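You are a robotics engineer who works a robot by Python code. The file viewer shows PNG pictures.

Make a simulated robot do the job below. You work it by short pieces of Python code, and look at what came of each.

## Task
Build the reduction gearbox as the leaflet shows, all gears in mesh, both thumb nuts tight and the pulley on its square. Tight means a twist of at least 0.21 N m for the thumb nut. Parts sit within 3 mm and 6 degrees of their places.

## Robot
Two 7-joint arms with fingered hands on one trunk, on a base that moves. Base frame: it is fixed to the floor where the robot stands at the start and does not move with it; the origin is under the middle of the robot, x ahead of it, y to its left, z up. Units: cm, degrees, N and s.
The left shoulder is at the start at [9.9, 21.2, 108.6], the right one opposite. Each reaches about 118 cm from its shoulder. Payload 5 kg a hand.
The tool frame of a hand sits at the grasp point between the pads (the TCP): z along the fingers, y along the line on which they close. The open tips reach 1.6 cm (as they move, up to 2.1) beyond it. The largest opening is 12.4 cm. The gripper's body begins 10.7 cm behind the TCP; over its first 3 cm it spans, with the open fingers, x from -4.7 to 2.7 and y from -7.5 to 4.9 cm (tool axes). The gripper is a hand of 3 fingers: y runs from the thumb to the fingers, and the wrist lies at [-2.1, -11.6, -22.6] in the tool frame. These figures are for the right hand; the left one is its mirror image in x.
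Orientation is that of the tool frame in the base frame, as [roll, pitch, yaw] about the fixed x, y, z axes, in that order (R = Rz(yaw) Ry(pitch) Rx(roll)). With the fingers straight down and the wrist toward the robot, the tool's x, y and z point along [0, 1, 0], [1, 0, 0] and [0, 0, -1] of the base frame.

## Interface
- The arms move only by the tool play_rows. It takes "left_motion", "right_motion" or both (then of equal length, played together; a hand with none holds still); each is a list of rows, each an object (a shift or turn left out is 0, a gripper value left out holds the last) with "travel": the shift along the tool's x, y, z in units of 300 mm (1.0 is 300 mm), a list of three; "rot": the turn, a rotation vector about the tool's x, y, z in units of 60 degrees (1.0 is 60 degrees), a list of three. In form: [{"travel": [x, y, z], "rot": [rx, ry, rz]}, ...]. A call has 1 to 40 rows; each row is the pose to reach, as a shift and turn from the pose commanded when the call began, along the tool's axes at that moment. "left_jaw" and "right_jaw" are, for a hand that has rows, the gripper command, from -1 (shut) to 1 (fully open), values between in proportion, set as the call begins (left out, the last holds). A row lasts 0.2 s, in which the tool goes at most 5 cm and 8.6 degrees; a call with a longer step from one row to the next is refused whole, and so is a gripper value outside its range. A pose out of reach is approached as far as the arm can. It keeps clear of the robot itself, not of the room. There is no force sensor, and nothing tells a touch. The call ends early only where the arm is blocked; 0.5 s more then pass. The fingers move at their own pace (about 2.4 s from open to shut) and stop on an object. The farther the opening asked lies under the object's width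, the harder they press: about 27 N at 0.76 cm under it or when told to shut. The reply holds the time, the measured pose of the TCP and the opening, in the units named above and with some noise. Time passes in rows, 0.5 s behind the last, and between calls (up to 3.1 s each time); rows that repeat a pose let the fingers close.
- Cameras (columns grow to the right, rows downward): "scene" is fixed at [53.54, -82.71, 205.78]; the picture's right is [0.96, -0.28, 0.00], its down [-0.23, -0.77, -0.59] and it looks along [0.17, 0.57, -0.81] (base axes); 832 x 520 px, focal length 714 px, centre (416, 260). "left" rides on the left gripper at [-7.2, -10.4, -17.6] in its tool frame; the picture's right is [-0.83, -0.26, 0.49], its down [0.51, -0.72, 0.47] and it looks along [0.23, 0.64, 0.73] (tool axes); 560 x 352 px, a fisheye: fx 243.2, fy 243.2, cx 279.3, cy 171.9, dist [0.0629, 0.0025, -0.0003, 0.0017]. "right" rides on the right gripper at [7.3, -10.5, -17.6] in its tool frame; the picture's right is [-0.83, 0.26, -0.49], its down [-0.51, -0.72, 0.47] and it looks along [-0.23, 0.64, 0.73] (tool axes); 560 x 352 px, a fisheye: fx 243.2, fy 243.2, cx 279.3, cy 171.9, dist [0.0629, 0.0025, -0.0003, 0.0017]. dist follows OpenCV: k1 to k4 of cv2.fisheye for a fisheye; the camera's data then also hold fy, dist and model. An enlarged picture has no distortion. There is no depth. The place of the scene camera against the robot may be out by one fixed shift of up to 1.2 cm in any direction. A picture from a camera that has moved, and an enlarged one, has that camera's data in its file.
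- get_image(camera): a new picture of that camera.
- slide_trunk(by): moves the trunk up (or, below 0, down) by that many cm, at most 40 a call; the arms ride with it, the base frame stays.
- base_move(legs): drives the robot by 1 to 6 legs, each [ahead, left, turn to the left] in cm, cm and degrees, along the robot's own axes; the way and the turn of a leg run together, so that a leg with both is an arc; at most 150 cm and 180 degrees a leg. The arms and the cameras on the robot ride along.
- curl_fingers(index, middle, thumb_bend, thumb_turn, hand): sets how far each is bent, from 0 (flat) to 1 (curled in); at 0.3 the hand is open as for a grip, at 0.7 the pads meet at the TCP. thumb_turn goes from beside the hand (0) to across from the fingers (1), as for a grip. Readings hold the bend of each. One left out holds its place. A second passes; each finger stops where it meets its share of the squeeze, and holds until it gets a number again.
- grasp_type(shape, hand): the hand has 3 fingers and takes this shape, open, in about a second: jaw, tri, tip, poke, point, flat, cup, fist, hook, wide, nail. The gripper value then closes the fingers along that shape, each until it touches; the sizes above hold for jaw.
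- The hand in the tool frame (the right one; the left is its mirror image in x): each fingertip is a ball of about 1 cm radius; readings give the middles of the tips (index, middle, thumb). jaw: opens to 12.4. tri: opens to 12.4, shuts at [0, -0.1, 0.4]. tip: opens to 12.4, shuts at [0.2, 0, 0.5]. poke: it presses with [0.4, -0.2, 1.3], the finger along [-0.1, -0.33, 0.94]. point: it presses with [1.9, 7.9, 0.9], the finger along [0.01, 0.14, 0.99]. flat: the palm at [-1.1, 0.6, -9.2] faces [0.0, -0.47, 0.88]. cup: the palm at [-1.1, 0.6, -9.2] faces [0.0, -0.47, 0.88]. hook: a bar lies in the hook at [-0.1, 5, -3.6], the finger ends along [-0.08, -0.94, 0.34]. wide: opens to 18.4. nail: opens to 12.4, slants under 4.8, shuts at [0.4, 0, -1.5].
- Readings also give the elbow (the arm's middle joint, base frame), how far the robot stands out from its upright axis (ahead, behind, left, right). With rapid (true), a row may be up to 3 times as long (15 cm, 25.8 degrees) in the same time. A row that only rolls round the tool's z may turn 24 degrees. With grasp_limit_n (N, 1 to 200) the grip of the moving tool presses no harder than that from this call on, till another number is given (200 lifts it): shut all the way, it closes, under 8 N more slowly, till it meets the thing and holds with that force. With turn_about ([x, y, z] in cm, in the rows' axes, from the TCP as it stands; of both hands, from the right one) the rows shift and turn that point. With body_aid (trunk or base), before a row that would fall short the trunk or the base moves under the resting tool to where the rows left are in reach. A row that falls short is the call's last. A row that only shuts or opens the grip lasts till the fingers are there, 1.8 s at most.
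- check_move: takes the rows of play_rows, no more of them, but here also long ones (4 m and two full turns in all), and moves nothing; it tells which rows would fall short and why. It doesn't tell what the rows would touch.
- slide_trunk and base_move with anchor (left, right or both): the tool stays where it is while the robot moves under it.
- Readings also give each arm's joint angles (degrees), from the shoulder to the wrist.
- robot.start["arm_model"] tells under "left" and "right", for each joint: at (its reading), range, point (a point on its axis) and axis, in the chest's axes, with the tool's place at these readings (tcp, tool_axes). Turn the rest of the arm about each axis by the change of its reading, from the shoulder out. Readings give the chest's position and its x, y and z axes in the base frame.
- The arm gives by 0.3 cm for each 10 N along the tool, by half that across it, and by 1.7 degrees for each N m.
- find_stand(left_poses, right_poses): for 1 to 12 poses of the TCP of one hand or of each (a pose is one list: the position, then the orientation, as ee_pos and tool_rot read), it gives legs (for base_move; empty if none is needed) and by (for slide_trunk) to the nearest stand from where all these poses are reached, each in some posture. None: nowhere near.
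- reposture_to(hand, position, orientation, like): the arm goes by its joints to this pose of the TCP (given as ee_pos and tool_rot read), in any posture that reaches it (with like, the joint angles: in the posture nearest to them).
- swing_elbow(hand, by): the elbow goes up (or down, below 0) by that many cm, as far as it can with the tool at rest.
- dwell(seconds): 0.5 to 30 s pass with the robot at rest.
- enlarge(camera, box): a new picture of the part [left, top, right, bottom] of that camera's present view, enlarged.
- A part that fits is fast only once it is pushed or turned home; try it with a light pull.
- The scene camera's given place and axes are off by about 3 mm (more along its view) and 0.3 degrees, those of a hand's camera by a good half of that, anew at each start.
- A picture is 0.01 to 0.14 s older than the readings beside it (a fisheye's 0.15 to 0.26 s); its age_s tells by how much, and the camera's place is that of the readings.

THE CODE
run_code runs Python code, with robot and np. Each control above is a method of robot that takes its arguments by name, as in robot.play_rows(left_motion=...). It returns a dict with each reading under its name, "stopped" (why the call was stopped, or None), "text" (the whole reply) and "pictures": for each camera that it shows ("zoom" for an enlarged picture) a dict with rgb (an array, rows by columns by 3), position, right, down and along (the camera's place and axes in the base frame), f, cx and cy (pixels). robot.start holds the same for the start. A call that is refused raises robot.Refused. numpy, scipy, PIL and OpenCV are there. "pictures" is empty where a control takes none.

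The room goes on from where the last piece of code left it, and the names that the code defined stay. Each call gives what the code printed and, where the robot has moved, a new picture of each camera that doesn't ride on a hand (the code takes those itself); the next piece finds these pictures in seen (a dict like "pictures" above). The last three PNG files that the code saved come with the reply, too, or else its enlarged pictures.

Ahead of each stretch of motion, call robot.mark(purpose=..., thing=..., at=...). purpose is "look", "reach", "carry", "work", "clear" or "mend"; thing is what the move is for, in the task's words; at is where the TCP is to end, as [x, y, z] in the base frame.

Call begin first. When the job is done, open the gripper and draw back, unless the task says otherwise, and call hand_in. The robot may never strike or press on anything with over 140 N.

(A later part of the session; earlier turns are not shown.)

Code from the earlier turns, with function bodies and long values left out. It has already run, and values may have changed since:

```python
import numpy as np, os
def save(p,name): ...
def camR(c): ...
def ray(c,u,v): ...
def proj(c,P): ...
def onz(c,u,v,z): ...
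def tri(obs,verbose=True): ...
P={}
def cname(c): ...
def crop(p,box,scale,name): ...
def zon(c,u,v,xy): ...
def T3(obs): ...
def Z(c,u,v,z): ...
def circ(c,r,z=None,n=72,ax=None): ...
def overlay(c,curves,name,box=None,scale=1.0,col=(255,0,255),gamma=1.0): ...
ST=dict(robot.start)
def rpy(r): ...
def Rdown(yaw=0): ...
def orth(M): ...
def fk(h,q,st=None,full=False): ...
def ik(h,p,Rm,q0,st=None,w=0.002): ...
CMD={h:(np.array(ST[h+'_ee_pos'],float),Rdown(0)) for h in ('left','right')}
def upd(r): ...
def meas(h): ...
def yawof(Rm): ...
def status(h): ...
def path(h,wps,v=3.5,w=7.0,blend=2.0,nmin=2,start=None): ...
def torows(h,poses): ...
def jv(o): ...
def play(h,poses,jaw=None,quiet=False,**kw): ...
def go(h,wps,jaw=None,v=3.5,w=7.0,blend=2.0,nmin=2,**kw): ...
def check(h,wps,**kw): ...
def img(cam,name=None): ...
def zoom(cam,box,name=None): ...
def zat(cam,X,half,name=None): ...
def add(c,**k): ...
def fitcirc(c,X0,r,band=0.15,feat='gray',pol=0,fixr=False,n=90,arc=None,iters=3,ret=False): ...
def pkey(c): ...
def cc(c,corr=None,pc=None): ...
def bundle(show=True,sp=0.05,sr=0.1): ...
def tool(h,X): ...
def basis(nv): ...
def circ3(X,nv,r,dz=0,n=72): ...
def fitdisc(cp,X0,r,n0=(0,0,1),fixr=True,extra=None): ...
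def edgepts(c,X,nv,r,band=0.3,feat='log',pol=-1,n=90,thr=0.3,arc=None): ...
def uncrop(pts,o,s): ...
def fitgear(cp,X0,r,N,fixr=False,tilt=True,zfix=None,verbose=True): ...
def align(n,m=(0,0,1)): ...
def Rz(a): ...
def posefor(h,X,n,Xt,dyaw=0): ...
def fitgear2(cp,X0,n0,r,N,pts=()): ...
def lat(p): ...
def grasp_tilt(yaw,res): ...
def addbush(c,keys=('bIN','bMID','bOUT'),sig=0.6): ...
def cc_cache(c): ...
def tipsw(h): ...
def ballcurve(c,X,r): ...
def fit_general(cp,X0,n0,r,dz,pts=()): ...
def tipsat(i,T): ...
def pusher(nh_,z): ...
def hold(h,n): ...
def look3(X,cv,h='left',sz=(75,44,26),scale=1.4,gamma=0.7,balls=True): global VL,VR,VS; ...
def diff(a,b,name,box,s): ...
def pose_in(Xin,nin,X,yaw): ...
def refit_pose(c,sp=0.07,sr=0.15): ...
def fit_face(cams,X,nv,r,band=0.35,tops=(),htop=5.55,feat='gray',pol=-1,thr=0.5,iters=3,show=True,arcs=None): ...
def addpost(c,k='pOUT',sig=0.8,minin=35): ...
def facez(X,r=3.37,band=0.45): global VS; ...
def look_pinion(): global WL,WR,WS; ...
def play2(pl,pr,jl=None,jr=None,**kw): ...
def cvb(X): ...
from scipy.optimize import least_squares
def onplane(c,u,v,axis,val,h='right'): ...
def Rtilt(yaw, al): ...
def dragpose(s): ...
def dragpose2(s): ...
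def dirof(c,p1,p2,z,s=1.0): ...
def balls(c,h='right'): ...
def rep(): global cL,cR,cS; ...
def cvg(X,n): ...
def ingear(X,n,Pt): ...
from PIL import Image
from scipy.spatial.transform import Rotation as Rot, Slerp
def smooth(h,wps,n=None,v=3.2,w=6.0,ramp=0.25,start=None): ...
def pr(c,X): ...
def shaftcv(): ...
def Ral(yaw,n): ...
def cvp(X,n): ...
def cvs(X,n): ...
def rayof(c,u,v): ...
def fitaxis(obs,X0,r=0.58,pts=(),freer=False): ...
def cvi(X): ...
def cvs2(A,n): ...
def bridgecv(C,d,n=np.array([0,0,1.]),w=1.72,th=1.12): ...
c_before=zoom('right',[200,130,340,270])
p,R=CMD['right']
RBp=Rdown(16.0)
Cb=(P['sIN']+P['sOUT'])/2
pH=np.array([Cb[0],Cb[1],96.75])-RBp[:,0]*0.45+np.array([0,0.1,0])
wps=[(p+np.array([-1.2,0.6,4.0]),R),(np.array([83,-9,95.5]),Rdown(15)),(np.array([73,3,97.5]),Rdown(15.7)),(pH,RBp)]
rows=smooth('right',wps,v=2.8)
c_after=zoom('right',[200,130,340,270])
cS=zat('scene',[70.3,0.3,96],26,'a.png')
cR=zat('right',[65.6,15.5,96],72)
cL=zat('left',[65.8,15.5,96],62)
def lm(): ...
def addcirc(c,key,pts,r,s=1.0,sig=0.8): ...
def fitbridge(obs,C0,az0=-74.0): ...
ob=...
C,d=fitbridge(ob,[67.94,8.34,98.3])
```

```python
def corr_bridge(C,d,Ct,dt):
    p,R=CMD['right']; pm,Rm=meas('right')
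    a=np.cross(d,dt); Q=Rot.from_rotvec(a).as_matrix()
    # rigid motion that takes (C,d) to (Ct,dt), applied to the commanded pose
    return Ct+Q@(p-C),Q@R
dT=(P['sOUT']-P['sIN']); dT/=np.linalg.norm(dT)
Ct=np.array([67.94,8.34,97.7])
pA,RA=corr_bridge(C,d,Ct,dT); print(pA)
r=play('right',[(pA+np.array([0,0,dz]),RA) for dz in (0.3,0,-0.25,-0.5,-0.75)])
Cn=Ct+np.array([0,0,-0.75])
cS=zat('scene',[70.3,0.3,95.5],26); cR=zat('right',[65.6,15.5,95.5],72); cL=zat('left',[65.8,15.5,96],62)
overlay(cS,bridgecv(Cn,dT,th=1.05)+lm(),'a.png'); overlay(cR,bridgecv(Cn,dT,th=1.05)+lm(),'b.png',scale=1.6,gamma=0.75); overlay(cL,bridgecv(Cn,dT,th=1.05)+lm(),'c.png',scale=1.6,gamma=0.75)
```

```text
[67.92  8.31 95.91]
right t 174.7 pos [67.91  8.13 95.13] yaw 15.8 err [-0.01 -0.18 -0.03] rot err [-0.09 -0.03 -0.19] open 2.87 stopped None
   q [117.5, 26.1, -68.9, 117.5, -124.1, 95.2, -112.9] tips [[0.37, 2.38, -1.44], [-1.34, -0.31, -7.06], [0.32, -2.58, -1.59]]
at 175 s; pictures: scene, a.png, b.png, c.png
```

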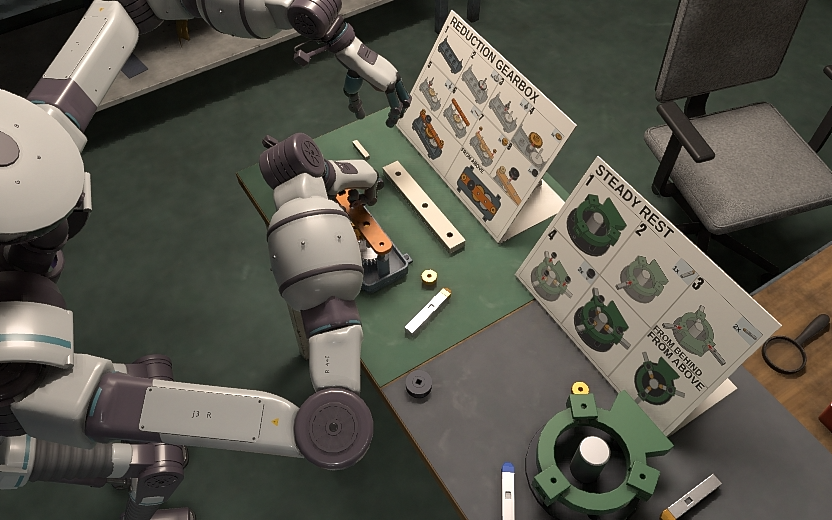

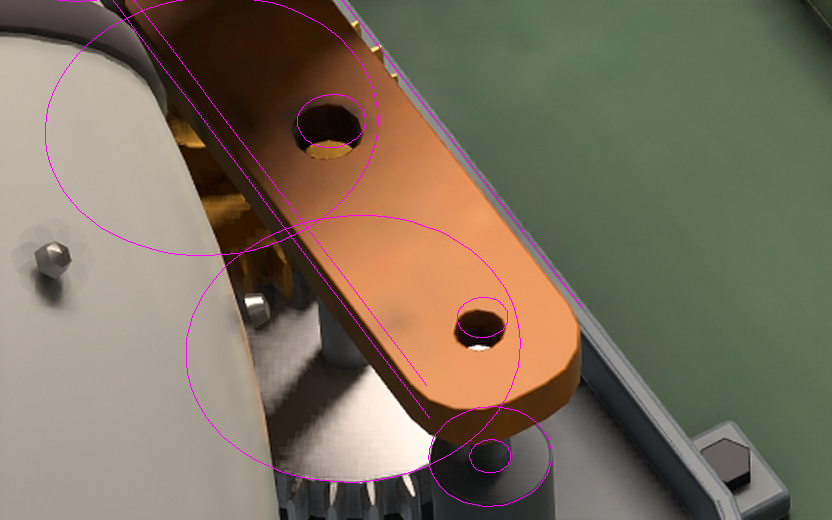

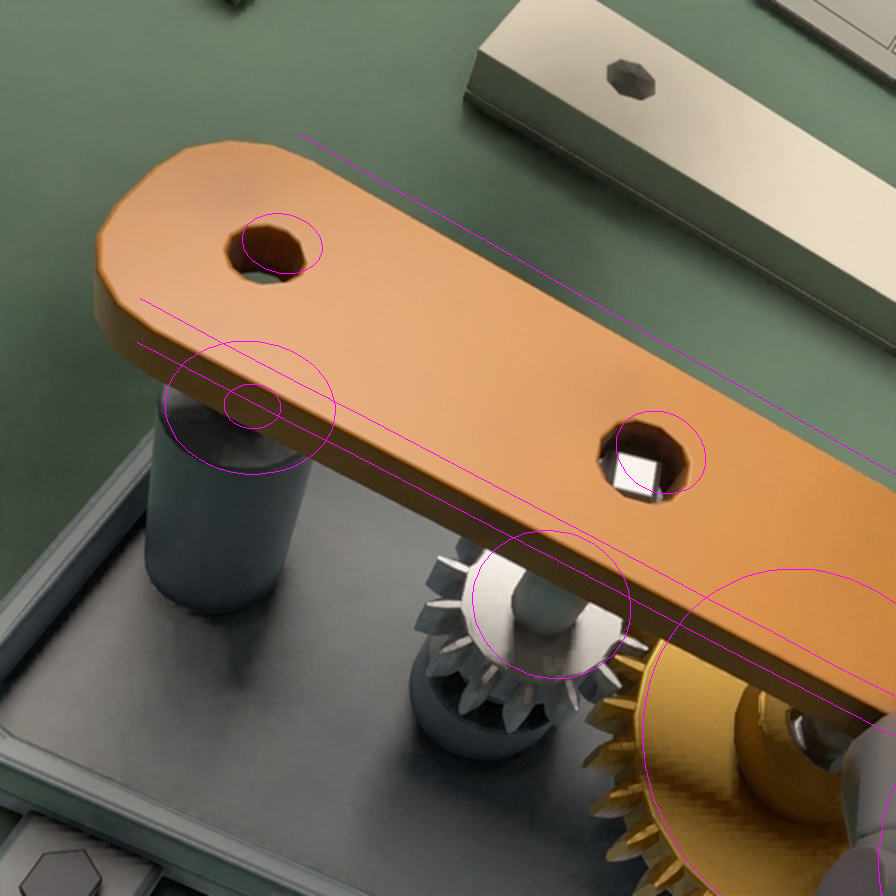

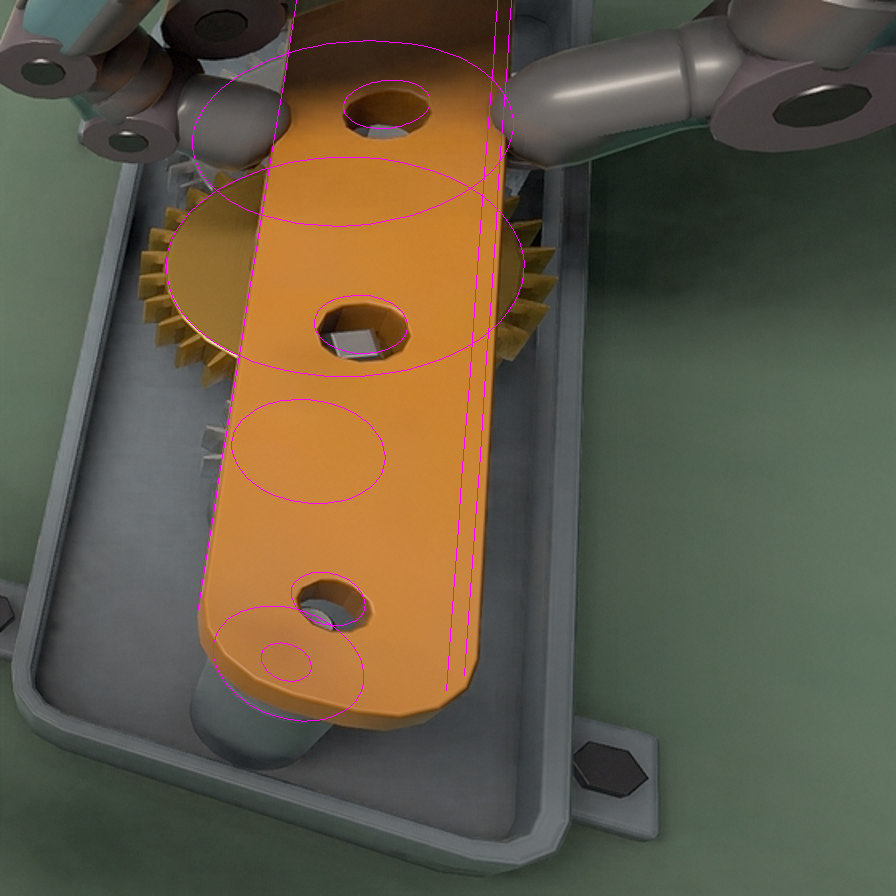

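```python
addcirc(cR,'pIN',[(158,405),(170,440),(200,462),(240,470),(280,466),(303,457)],1.2,1.6)
addcirc(cR,'pinC',[(461,600),(470,640),(505,668),(555,674),(600,652),(619,622),(470,565)],1.38,1.6)
addcirc(cR,'brassC',[(637,735),(642,690),(660,645),(642,790),(662,838),(700,880)],3.40,1.6)
refit_pose(cR)
addcirc(cL,'brassC',[(166,270),(170,238),(187,212),(215,192),(250,177),(172,298),(192,328),(228,352),(521,262),(513,228),(512,300)],3.40,1.6)
refit_pose(cL)
ob=[(cS,4,328,131),(cS,5,479,330),(cR,1,265/1.6,254/1.6),(cR,2,644/1.6,461/1.6),(cL,1,334/1.6,605/1.6),(cL,2,363/1.6,332/1.6),(cL,3,387/1.6,113/1.6)]
C,d=fitbridge(ob,[67.94,8.34,96.8])
sq=T3([(cR,637/1.6,476/1.6),(cL,353/1.6,343/1.6)]); print('h2',C-5.5*d)
overlay(cS,bridgecv(C,d,th=1.05)+lm(),'a.png'); overlay(cR,bridgecv(C,d,th=1.05)+lm(),'b.png',scale=1.6,gamma=0.75); overlay(cL,bridgecv(C,d,th=1.05)+lm()+[circ(P['sIN'][:2],0.33,95.5)],'c.png',scale=1.6,gamma=0.75)
```

```text
pIN off [-0.05  0.09  0.  ] res 0.03
pinC off [-0.12  0.17  0.  ] res 0.04
brassC off [-0.1   0.07  0.  ] res 0.05
pose right 3 corr [ 0.06  0.02  0.03  0.02  0.11 -0.11] res [-0.7  0.2  2.9  0.7 -0.6 -0.9]
brassC off [0.01 0.05 0.  ] res 0.07
pose left 1 corr [ 0.01 -0.01 -0.01  0.02  0.03 -0.02] res [ 0.1 -0.1]
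bridge [ 67.84   8.33  96.7  -73.86  -0.46] res [0.01 0.02 0.02 0.02 0.01 0.01 0.02]
 h1-stud [-0.13  0.    1.26]  h5-stud [-0.07 -0.01  1.17]
[66.38 13.6  96.22] [0.01 0.01]
h2 [66.31 13.62 96.75]
at 175 s; pictures: a.png, b.png, c.png
```

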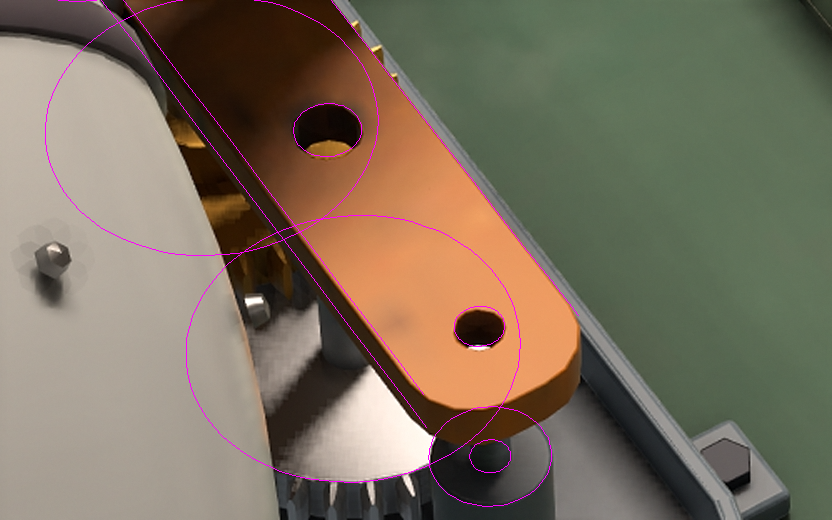

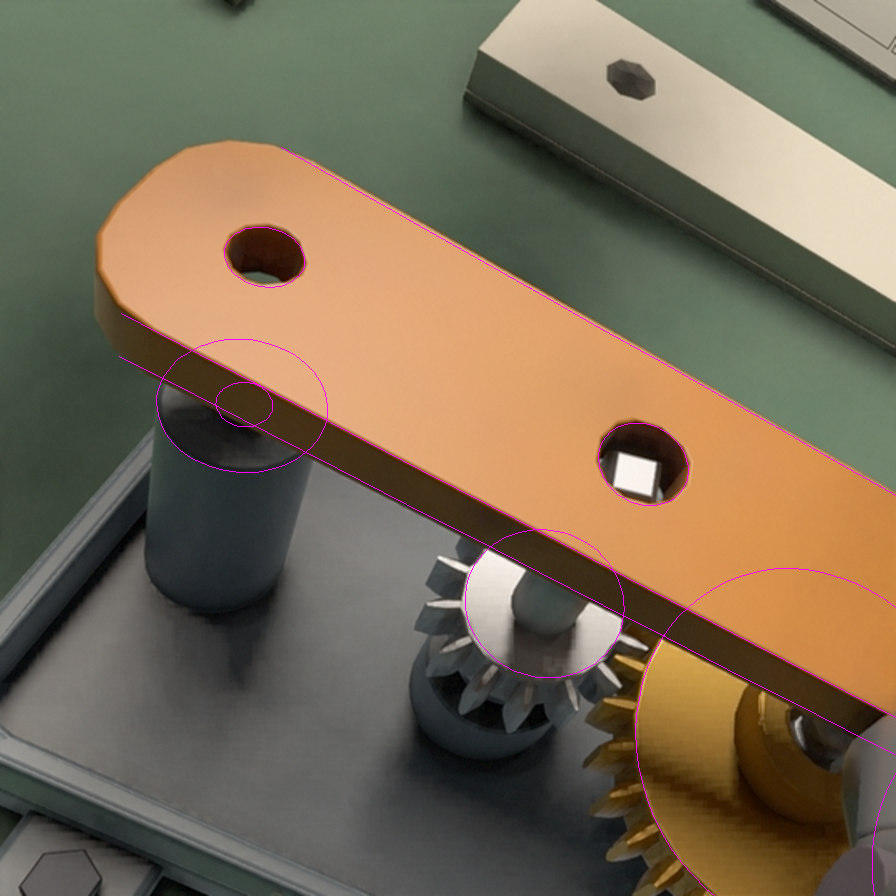

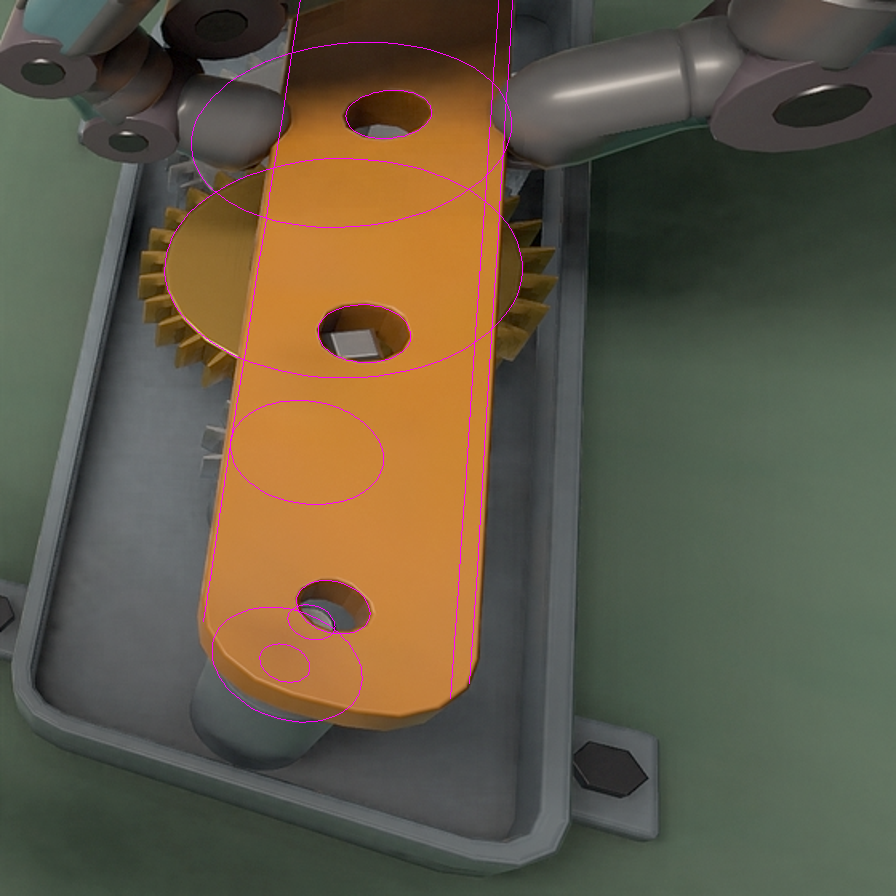

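```python
p,R=CMD['right']
R2=Rot.from_rotvec([0,0,np.radians(-0.12)]).as_matrix()@R
p2=p+np.array([0.10,0.01,0])
r=play('right',[(p2+np.array([0,0,dz]),R2) for dz in (0,0,-0.2,-0.4,-0.6,-0.8,-1.0)])
Cn=np.array([67.94,8.34,95.7])
cS=zat('scene',[70.3,0.3,95.0],26); cR=zat('right',[65.6,15.5,95.0],72); cL=zat('left',[65.8,15.5,96],62)
overlay(cS,bridgecv(Cn,dT,th=1.05),'a.png'); overlay(cR,bridgecv(Cn,dT,th=1.05),'b.png',scale=1.6,gamma=0.75); overlay(cL,bridgecv(Cn,dT,th=1.05),'c.png',scale=1.6,gamma=0.75)
```

```text
right t 176.4 pos [68.11  8.17 94.11] yaw 15.7 err [ 0.09 -0.15 -0.05] rot err [-0.12  0.07 -0.17] open 2.9 stopped None
   q [116.8, 26.4, -69.5, 117.6, -124.9, 94.7, -112.7] tips [[0.48, 2.33, -1.46], [-1.34, -0.31, -7.06], [0.32, -2.58, -1.59]]
at 176 s; pictures: scene, a.png, b.png, c.png
```

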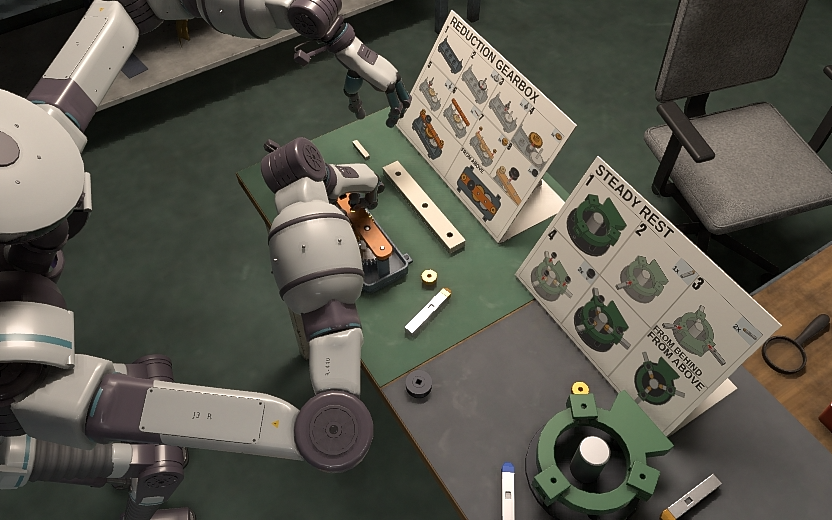

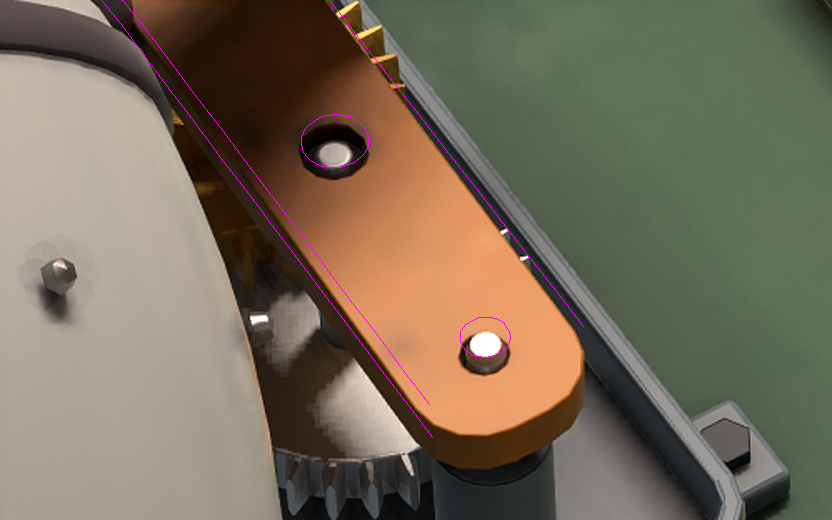

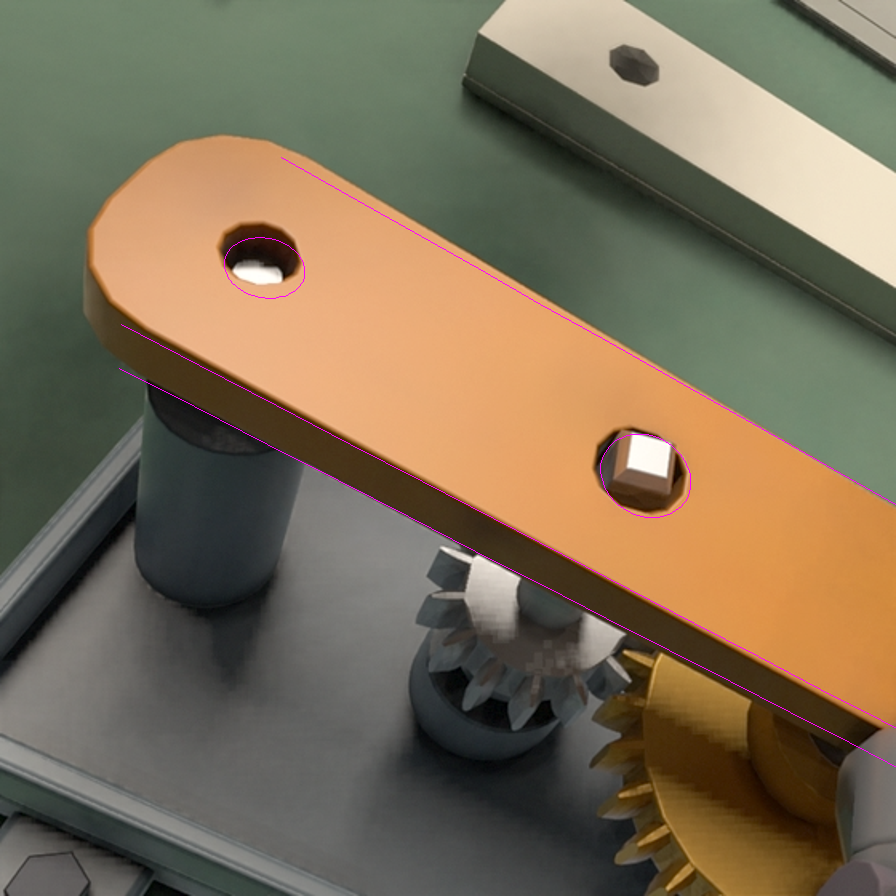

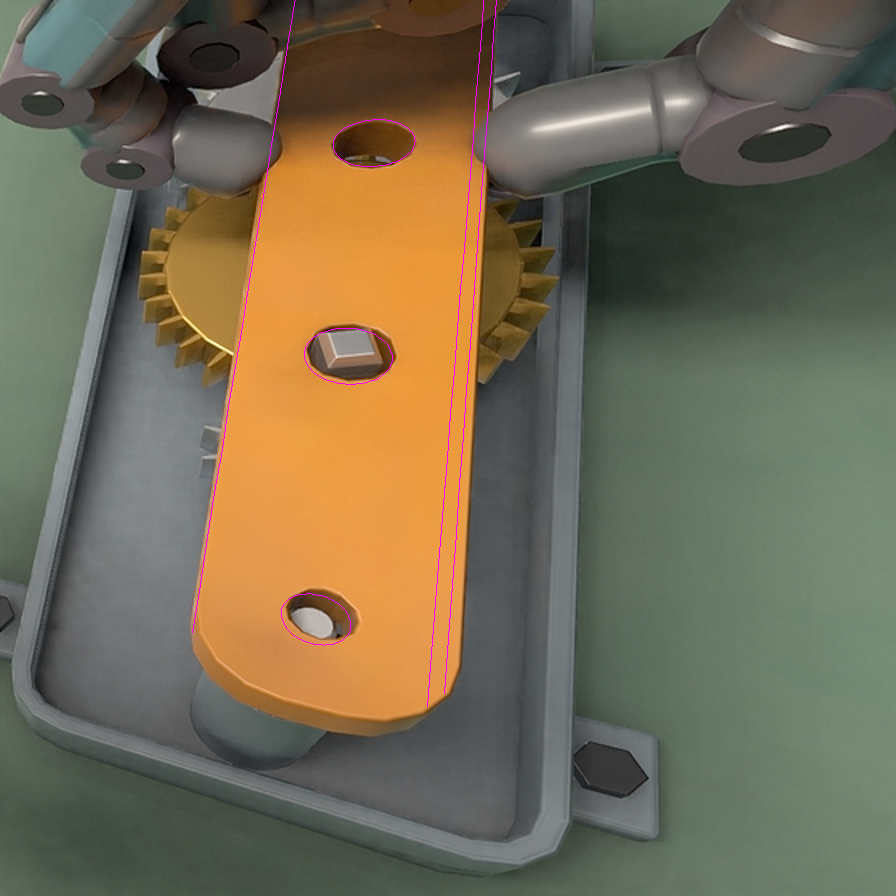

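```python
ob=[(cS,4,334,151),(cS,5,485,354),(cR,1,260/1.6,253/1.6),(cR,2,640/1.6,471/1.6),(cL,1,321/1.6,615/1.6),(cL,2,351/1.6,353/1.6),(cL,3,374/1.6,143/1.6)]
addcirc(cR,'brassC',[(644,722),(648,680),(660,654),(650,780),(672,830),(715,880)],3.40,1.6)
addcirc(cR,'pIN',[(149,392),(165,425),(200,446),(235,453),(270,447)],1.2,1.6)
refit_pose(cR)
C,d=fitbridge(ob,[67.94,8.34,95.7])
p,R=CMD['right']
a=np.cross(d,dT); a[2]=0; Q=Rot.from_rotvec(a).as_matrix(); print(np.degrees(a))
rows=[]
for s,dz in ((0.33,-0.1),(0.66,-0.25),(1,-0.45)):
    Qs=Rot.from_rotvec(a*s).as_matrix(); rows.append((C+Qs@(p-C)+np.array([0,0,dz]),Qs@R))
r=play('right',rows)
Cn=np.array([67.94,8.34,C[2]-0.45])
cS=zat('scene',[70.3,0.3,95.0],26); cR=zat('right',[65.6,15.5,95.0],72); cL=zat('left',[65.8,15.5,96],62)
overlay(cS,bridgecv(Cn,dT,th=1.05),'a.png'); overlay(cR,bridgecv(Cn,dT,th=1.05),'b.png',scale=1.6,gamma=0.75); overlay(cL,bridgecv(Cn,dT,th=1.05),'c.png',scale=1.6,gamma=0.75)
```

```text
brassC off [0.  0.2 0. ] res 0.05
pIN off [0.02 0.15 0.  ] res 0.03
pose right 2 corr [ 0.07  0.06 -0.04 -0.12  0.12 -0.06] res [ 0.8  0.4 -0.3 -0.1]
bridge [ 67.9    8.29  95.59 -74.    -1.67] res [0.02 0.02 0.01 0.03 0.02 0.   0.04]
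 h1-stud [-0.03 -0.03  0.39]  h5-stud [-0.03 -0.05 -0.18]
[-1.39 -0.4   0.  ]
right t 177.4 pos [68.06  7.99 93.61] yaw 16.0 err [ 0.03 -0.3  -0.1 ] rot err [-0.05 -0.01  0.13] open 2.9 stopped None
   q [117.0, 26.2, -70.3, 117.7, -125.8, 94.9, -113.2] tips [[0.48, 2.33, -1.46], [-1.34, -0.31, -7.06], [0.32, -2.58, -1.59]]
at 177 s; pictures: scene, a.png, b.png, c.png
```

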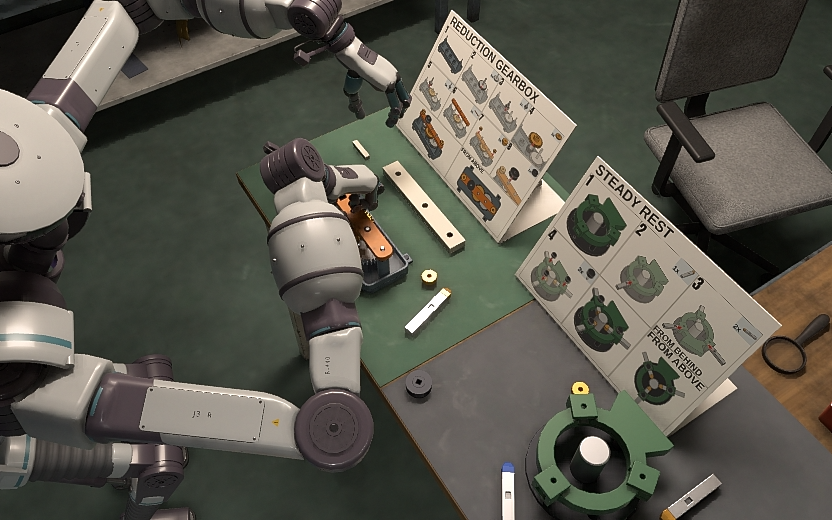

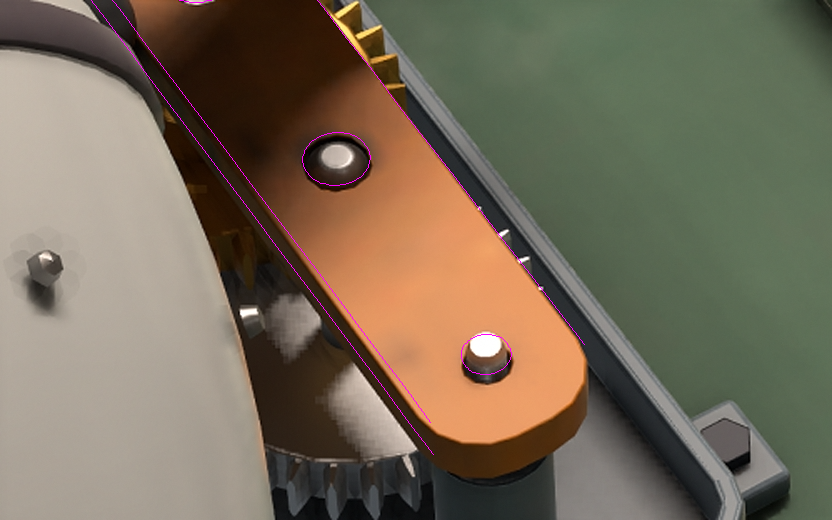

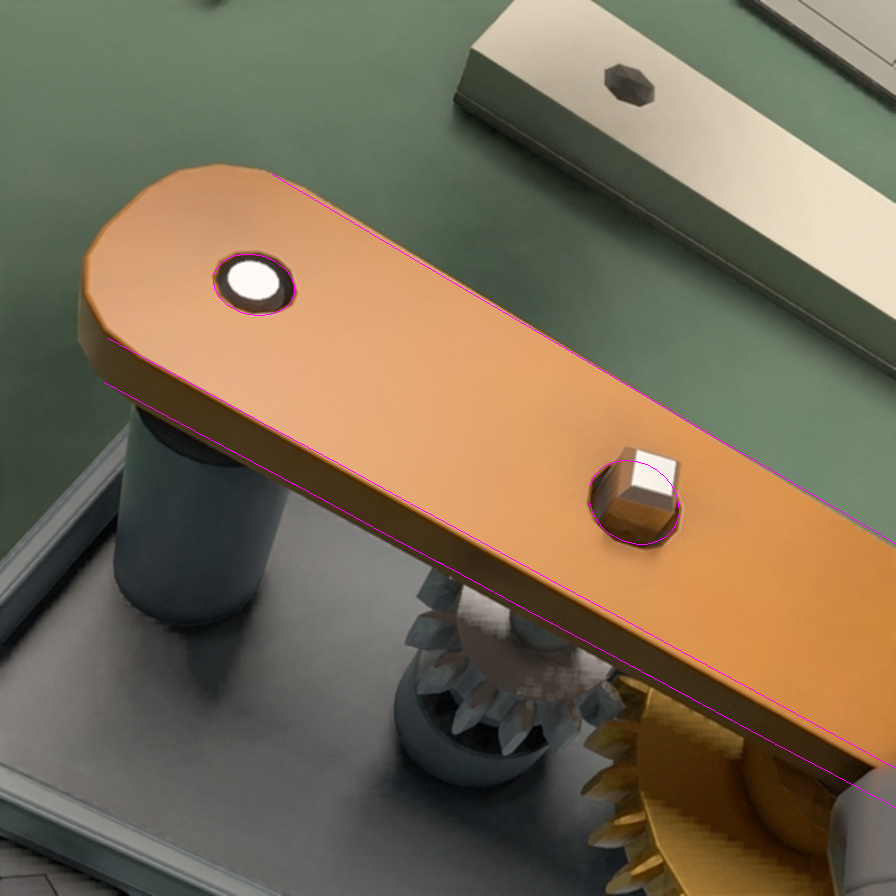

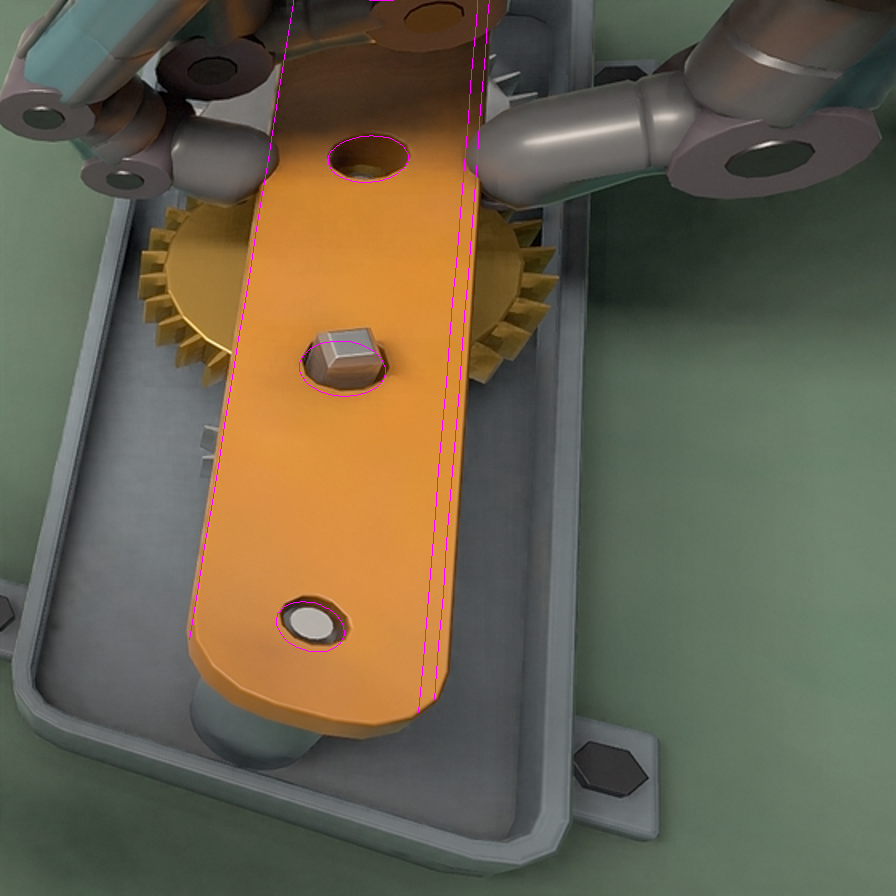

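```python
p,R=CMD['right']
Cn=np.array([67.94,8.34,95.14]); a2=a/np.linalg.norm(a)*np.radians(0.7)
rows=[]
for s,dz in ((0.3,-0.2),(0.6,-0.45),(1,-0.7),(1,-0.95),(1,-1.2),(1,-1.45),(1,-1.65)):
    Qs=Rot.from_rotvec(a2*s).as_matrix(); rows.append((Cn+Qs@(p-Cn)+np.array([0,0.03,dz]),Qs@R))
r=play('right',rows)
Cn=np.array([67.94,8.34,93.52])
cS=zat('scene',[70.3,0.3,94.0],26); cR=zat('right',[65.6,15.5,94.0],72); cL=zat('left',[65.8,15.5,96],62)
overlay(cS,bridgecv(Cn,dT,th=1.05),'a.png'); overlay(cR,bridgecv(Cn,dT,th=1.05),'b.png',scale=1.6,gamma=0.75); overlay(cL,bridgecv(Cn,dT,th=1.05),'c.png',scale=1.6,gamma=0.75)
```

```text
right t 179.2 pos [68.1   8.06 92.11] yaw 15.9 err [ 0.06 -0.24  0.05] rot err [ 0.17 -0.05  0.03] open 2.92 stopped None
   q [116.3, 26.2, -71.6, 118.0, -127.3, 94.6, -112.9] tips [[0.48, 2.33, -1.46], [-1.34, -0.31, -7.06], [0.32, -2.58, -1.59]]
at 179 s; pictures: scene, a.png, b.png, c.png
```

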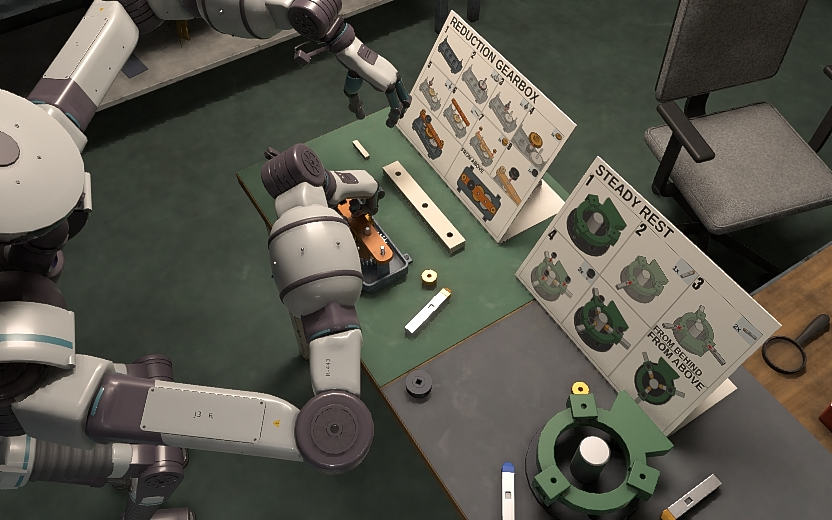

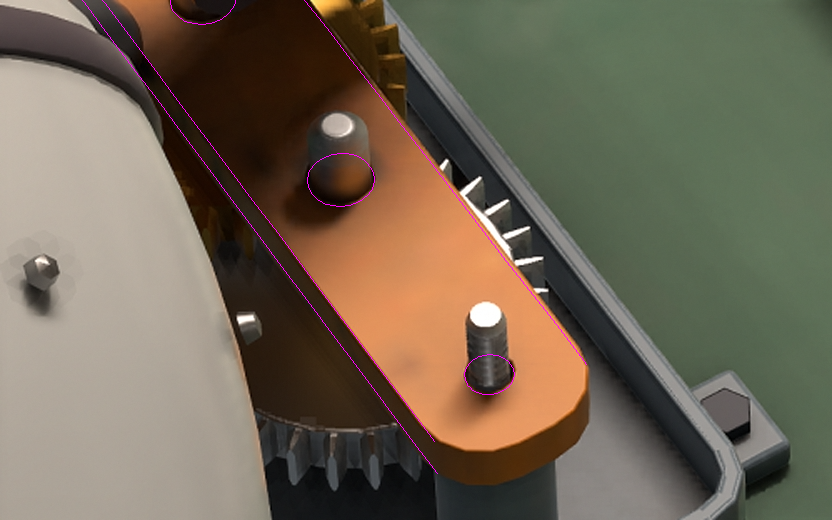

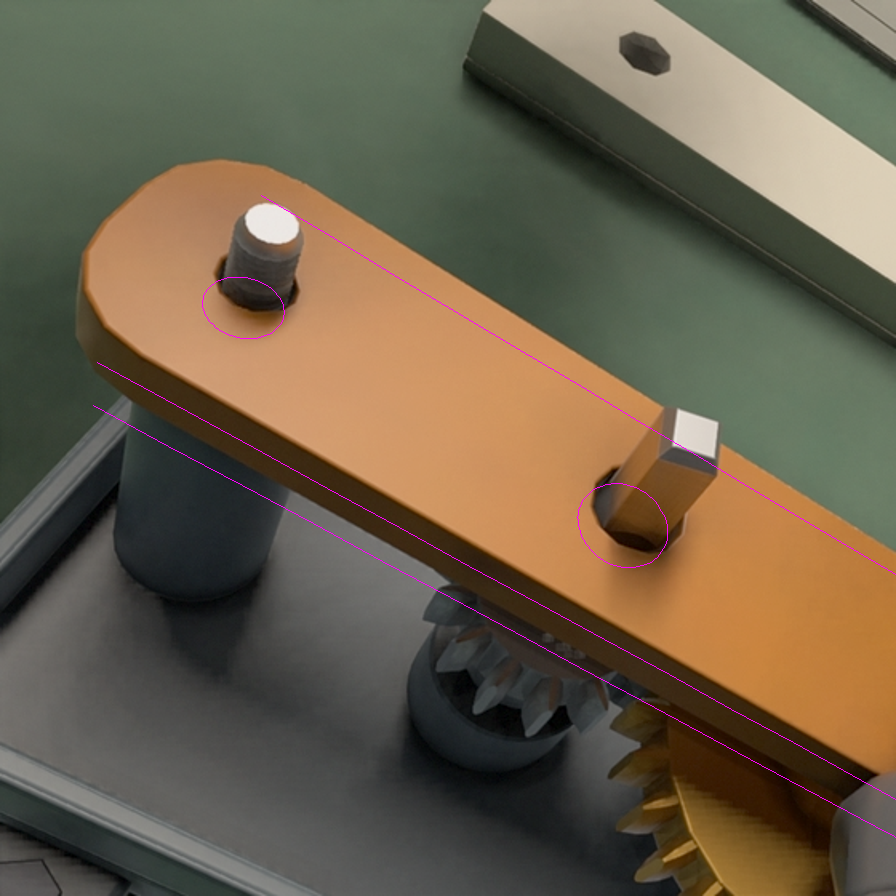

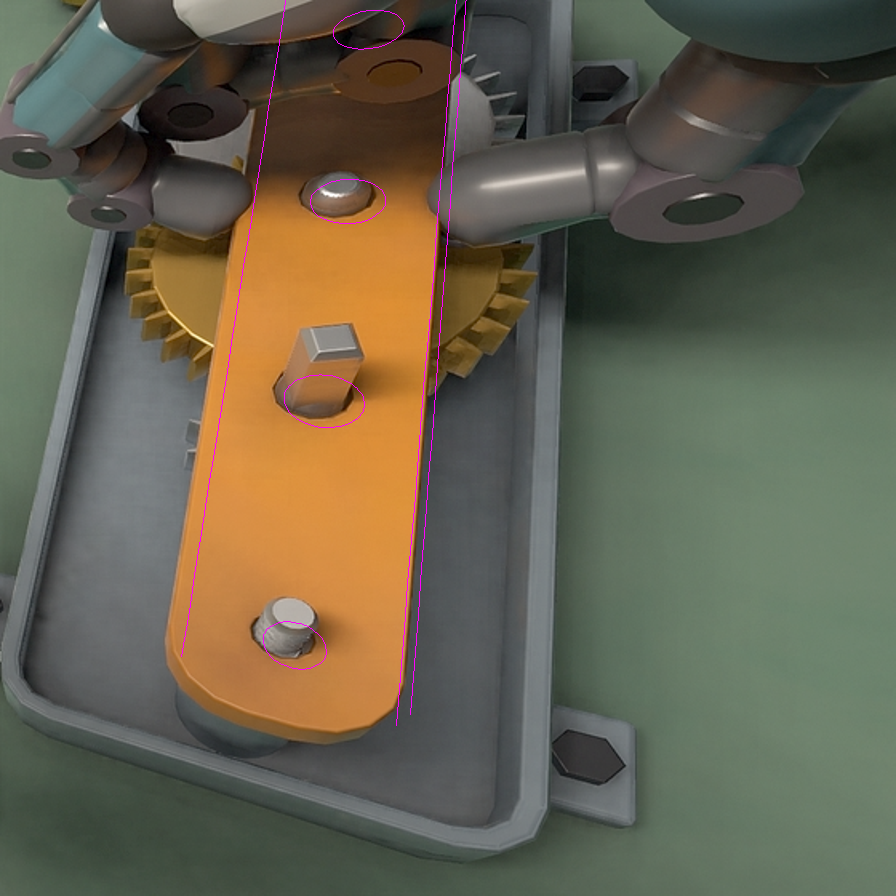

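```python
robot.mark(purpose='work',thing='bridge',at=[68.0,8.3,91.7])
p,R=CMD['right']
r=play('right',[(p+np.array([0,0,dz]),R) for dz in (-0.2,-0.4)])
robot.mark(purpose='clear',thing='bridge',at=[70,2,99])
p,R=CMD['right']
r=play('right',[(p+np.array([0,0,dz]),R) for dz in (0.1,0.2,0.5)],jaw=jv(4.6))
cS=zat('scene',[70.3,0.3,94.0],26); cR=zat('right',[65.6,15.5,94.0],72); cL=zat('left',[65.8,15.5,96],62)
overlay(cS,bridgecv(Cn,dT,th=1.05),'a.png'); overlay(cR,bridgecv(Cn,dT,th=1.05)+[circ(P['sIN'][:2],0.3,95.53)],'b.png',scale=1.6,gamma=0.75); overlay(cL,bridgecv(Cn,dT,th=1.05)+[circ(P['sIN'][:2],0.3,95.53)],'c.png',scale=1.6,gamma=0.75)
```

```text
right t 179.8 pos [68.07  8.07 92.07] yaw 15.7 err [ 0.03 -0.23  0.41] rot err [ 0.15 -0.37 -0.16] open 2.97 stopped None
   q [116.2, 26.2, -71.7, 118.0, -127.6, 94.5, -112.7] tips [[0.48, 2.33, -1.46], [-1.34, -0.31, -7.06], [0.29, -2.65, -1.72]]
right t 181.6 pos [68.13  8.11 92.15] yaw 16.0 err [ 0.09 -0.19 -0.01] rot err [ 0.29 -0.12  0.13] open 4.54 stopped None
   q [116.3, 26.2, -71.6, 117.8, -127.3, 94.4, -113.0] tips [[0.31, 3.3, -1.46], [-1.29, -0.44, -5.72], [0.25, -3.38, -1.62]]
at 182 s; pictures: scene, a.png, b.png, c.png
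```

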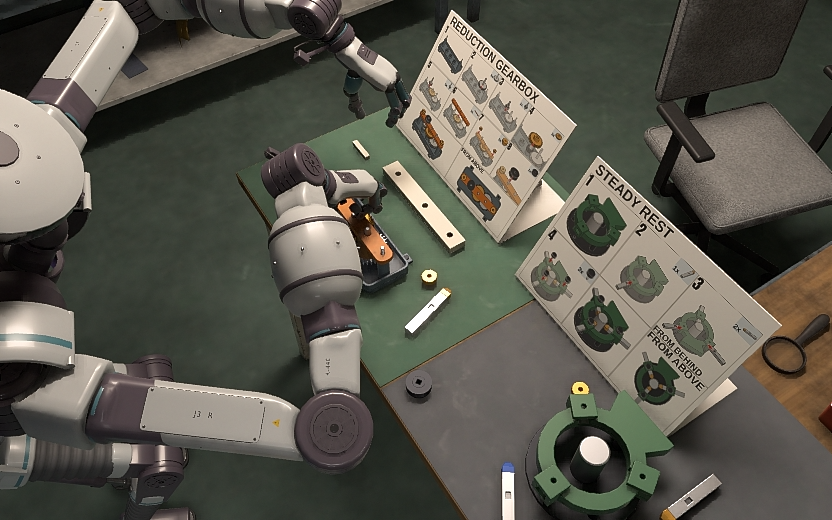

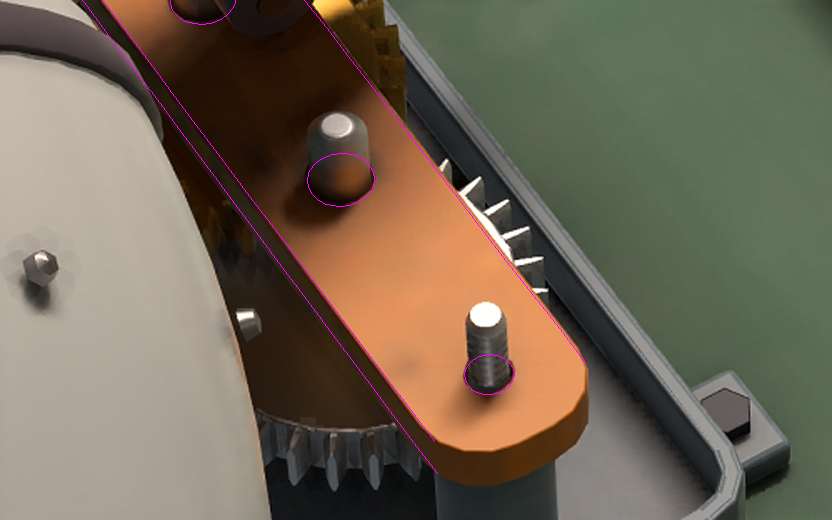

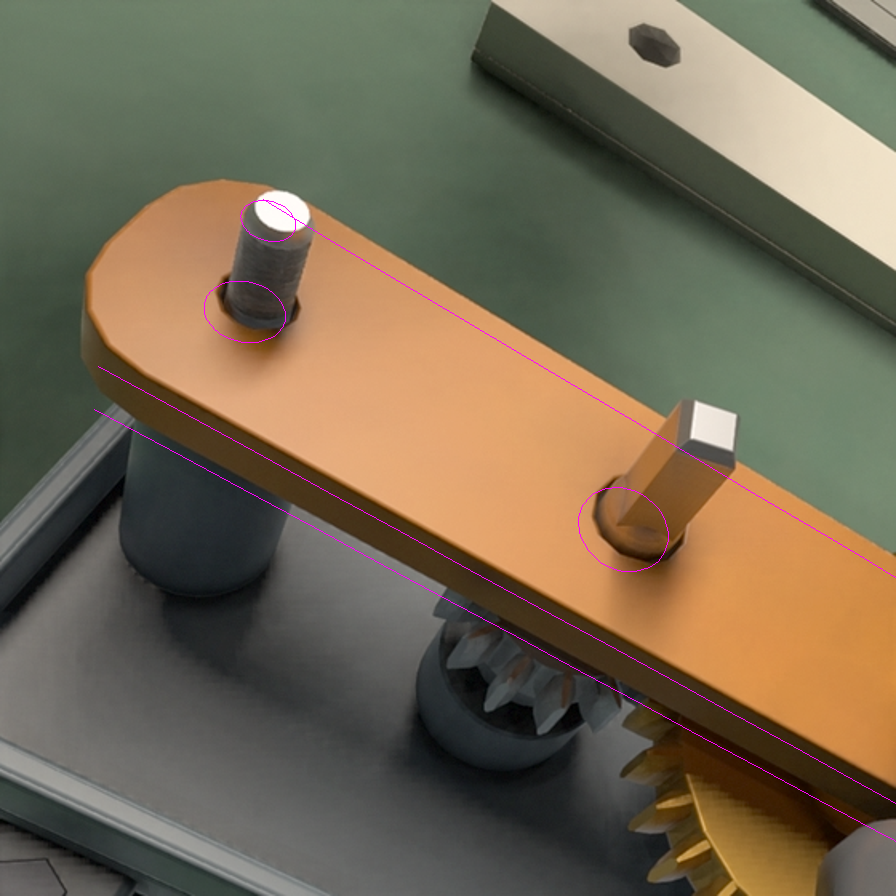

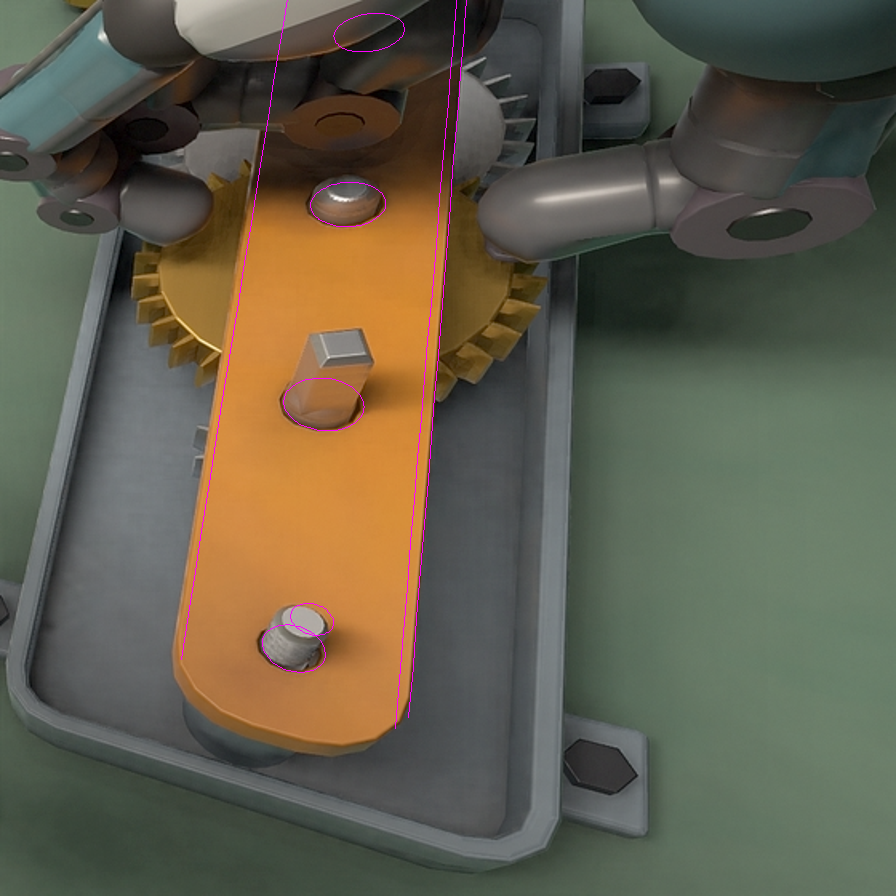

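```python
cS=zat('scene',P['nut1']-np.array([0,0,0.8]),14,'a.png')
cL=zat('left',P['nut1']-np.array([0,0,0.8]),10,'b.png')
cR=zat('right',P['sIN']-np.array([0,0,0.8]),16,'c.png')
q0=ST['right_joint angles']
for nm,S in (('OUT',P['sOUT']),('IN',P['sIN'])):
    q=np.array(q0,float)
    out=[]
    for yw in list(range(20,81,15)):
        q,e=ik('right',np.array([S[0],S[1],96.0]),Rdown(yw),q); out.append((yw,round(float(e),2),np.round(q).astype(int).tolist()))
    q=np.array(q0,float)
    for yw in range(5,-230,-20):
        q,e=ik('right',np.array([S[0],S[1],96.0]),Rdown(yw),q); out.append((yw,round(float(e),2),np.round(q).astype(int).tolist()))
    print(nm); [print('  ',o) for o in sorted(out,reverse=True)]
print(ST['trunk travel left (down, up)'])
```

```text
OUT
   (80, 9.05, [138, 43, -92, 116, -90, 55, -172])
   (65, 2.45, [129, 44, -81, 112, -90, 63, -172])
   (50, 0.0, [113, 40, -62, 113, -103, 77, -161])
   (35, 0.0, [115, 40, -64, 116, -112, 81, -143])
   (20, 0.0, [116, 38, -66, 118, -119, 88, -127])
   (5, 0.0, [118, 36, -67, 119, -124, 97, -111])
   (-15, 0.0, [119, 31, -69, 117, -127, 111, -93])
   (-35, 0.0, [129, 28, -81, 113, -118, 115, -70])
   (-55, 0.0, [140, 24, -93, 108, -104, 115, -48])
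   (-75, 0.0, [146, 20, -102, 101, -90, 115, -30])
   (-95, 0.0, [149, 16, -107, 94, -77, 115, -14])
   (-115, 0.0, [149, 14, -110, 87, -65, 115, 2])
   (-135, 0.0, [149, 14, -111, 82, -55, 114, 18])
   (-155, 0.0, [148, 15, -113, 78, -45, 111, 34])
   (-175, 0.0, [148, 17, -114, 77, -38, 104, 49])
   (-195, 0.0, [149, 21, -115, 79, -32, 95, 64])
   (-215, 0.0, [151, 25, -117, 83, -28, 84, 79])
IN
   (80, 1.73, [130, 22, -82, 105, -90, 61, -172])
   (65, 0.0, [116, 18, -66, 107, -107, 78, -160])
   (50, 0.0, [117, 18, -68, 110, -115, 82, -142])
   (35, 0.0, [119, 16, -70, 112, -121, 89, -125])
   (20, 0.0, [120, 13, -72, 112, -126, 97, -110])
   (5, 0.0, [121, 10, -72, 111, -128, 107, -97])
   (-15, 0.0, [126, 6, -78, 107, -123, 115, -76])
   (-35, 0.0, [136, 3, -88, 101, -108, 115, -53])
   (-55, 0.0, [143, -1, -95, 94, -94, 115, -35])
   (-75, 0.0, [147, -5, -101, 86, -80, 115, -19])
   (-95, 0.0, [149, -7, -105, 79, -67, 115, -5])
   (-115, 0.0, [149, -8, -107, 73, -56, 115, 11])
   (-135, 0.0, [148, -8, -108, 69, -46, 113, 27])
   (-155, 0.0, [147, -6, -109, 67, -37, 108, 44])
   (-175, 0.0, [147, -2, -110, 69, -30, 99, 59])
   (-195, 0.0, [149, 2, -112, 73, -26, 87, 74])
   (-215, 0.0, [151, 6, -114, 80, -22, 73, 88])
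[-27.5, 28.8]
at 182 s; pictures: a.png, b.png, c.png
```

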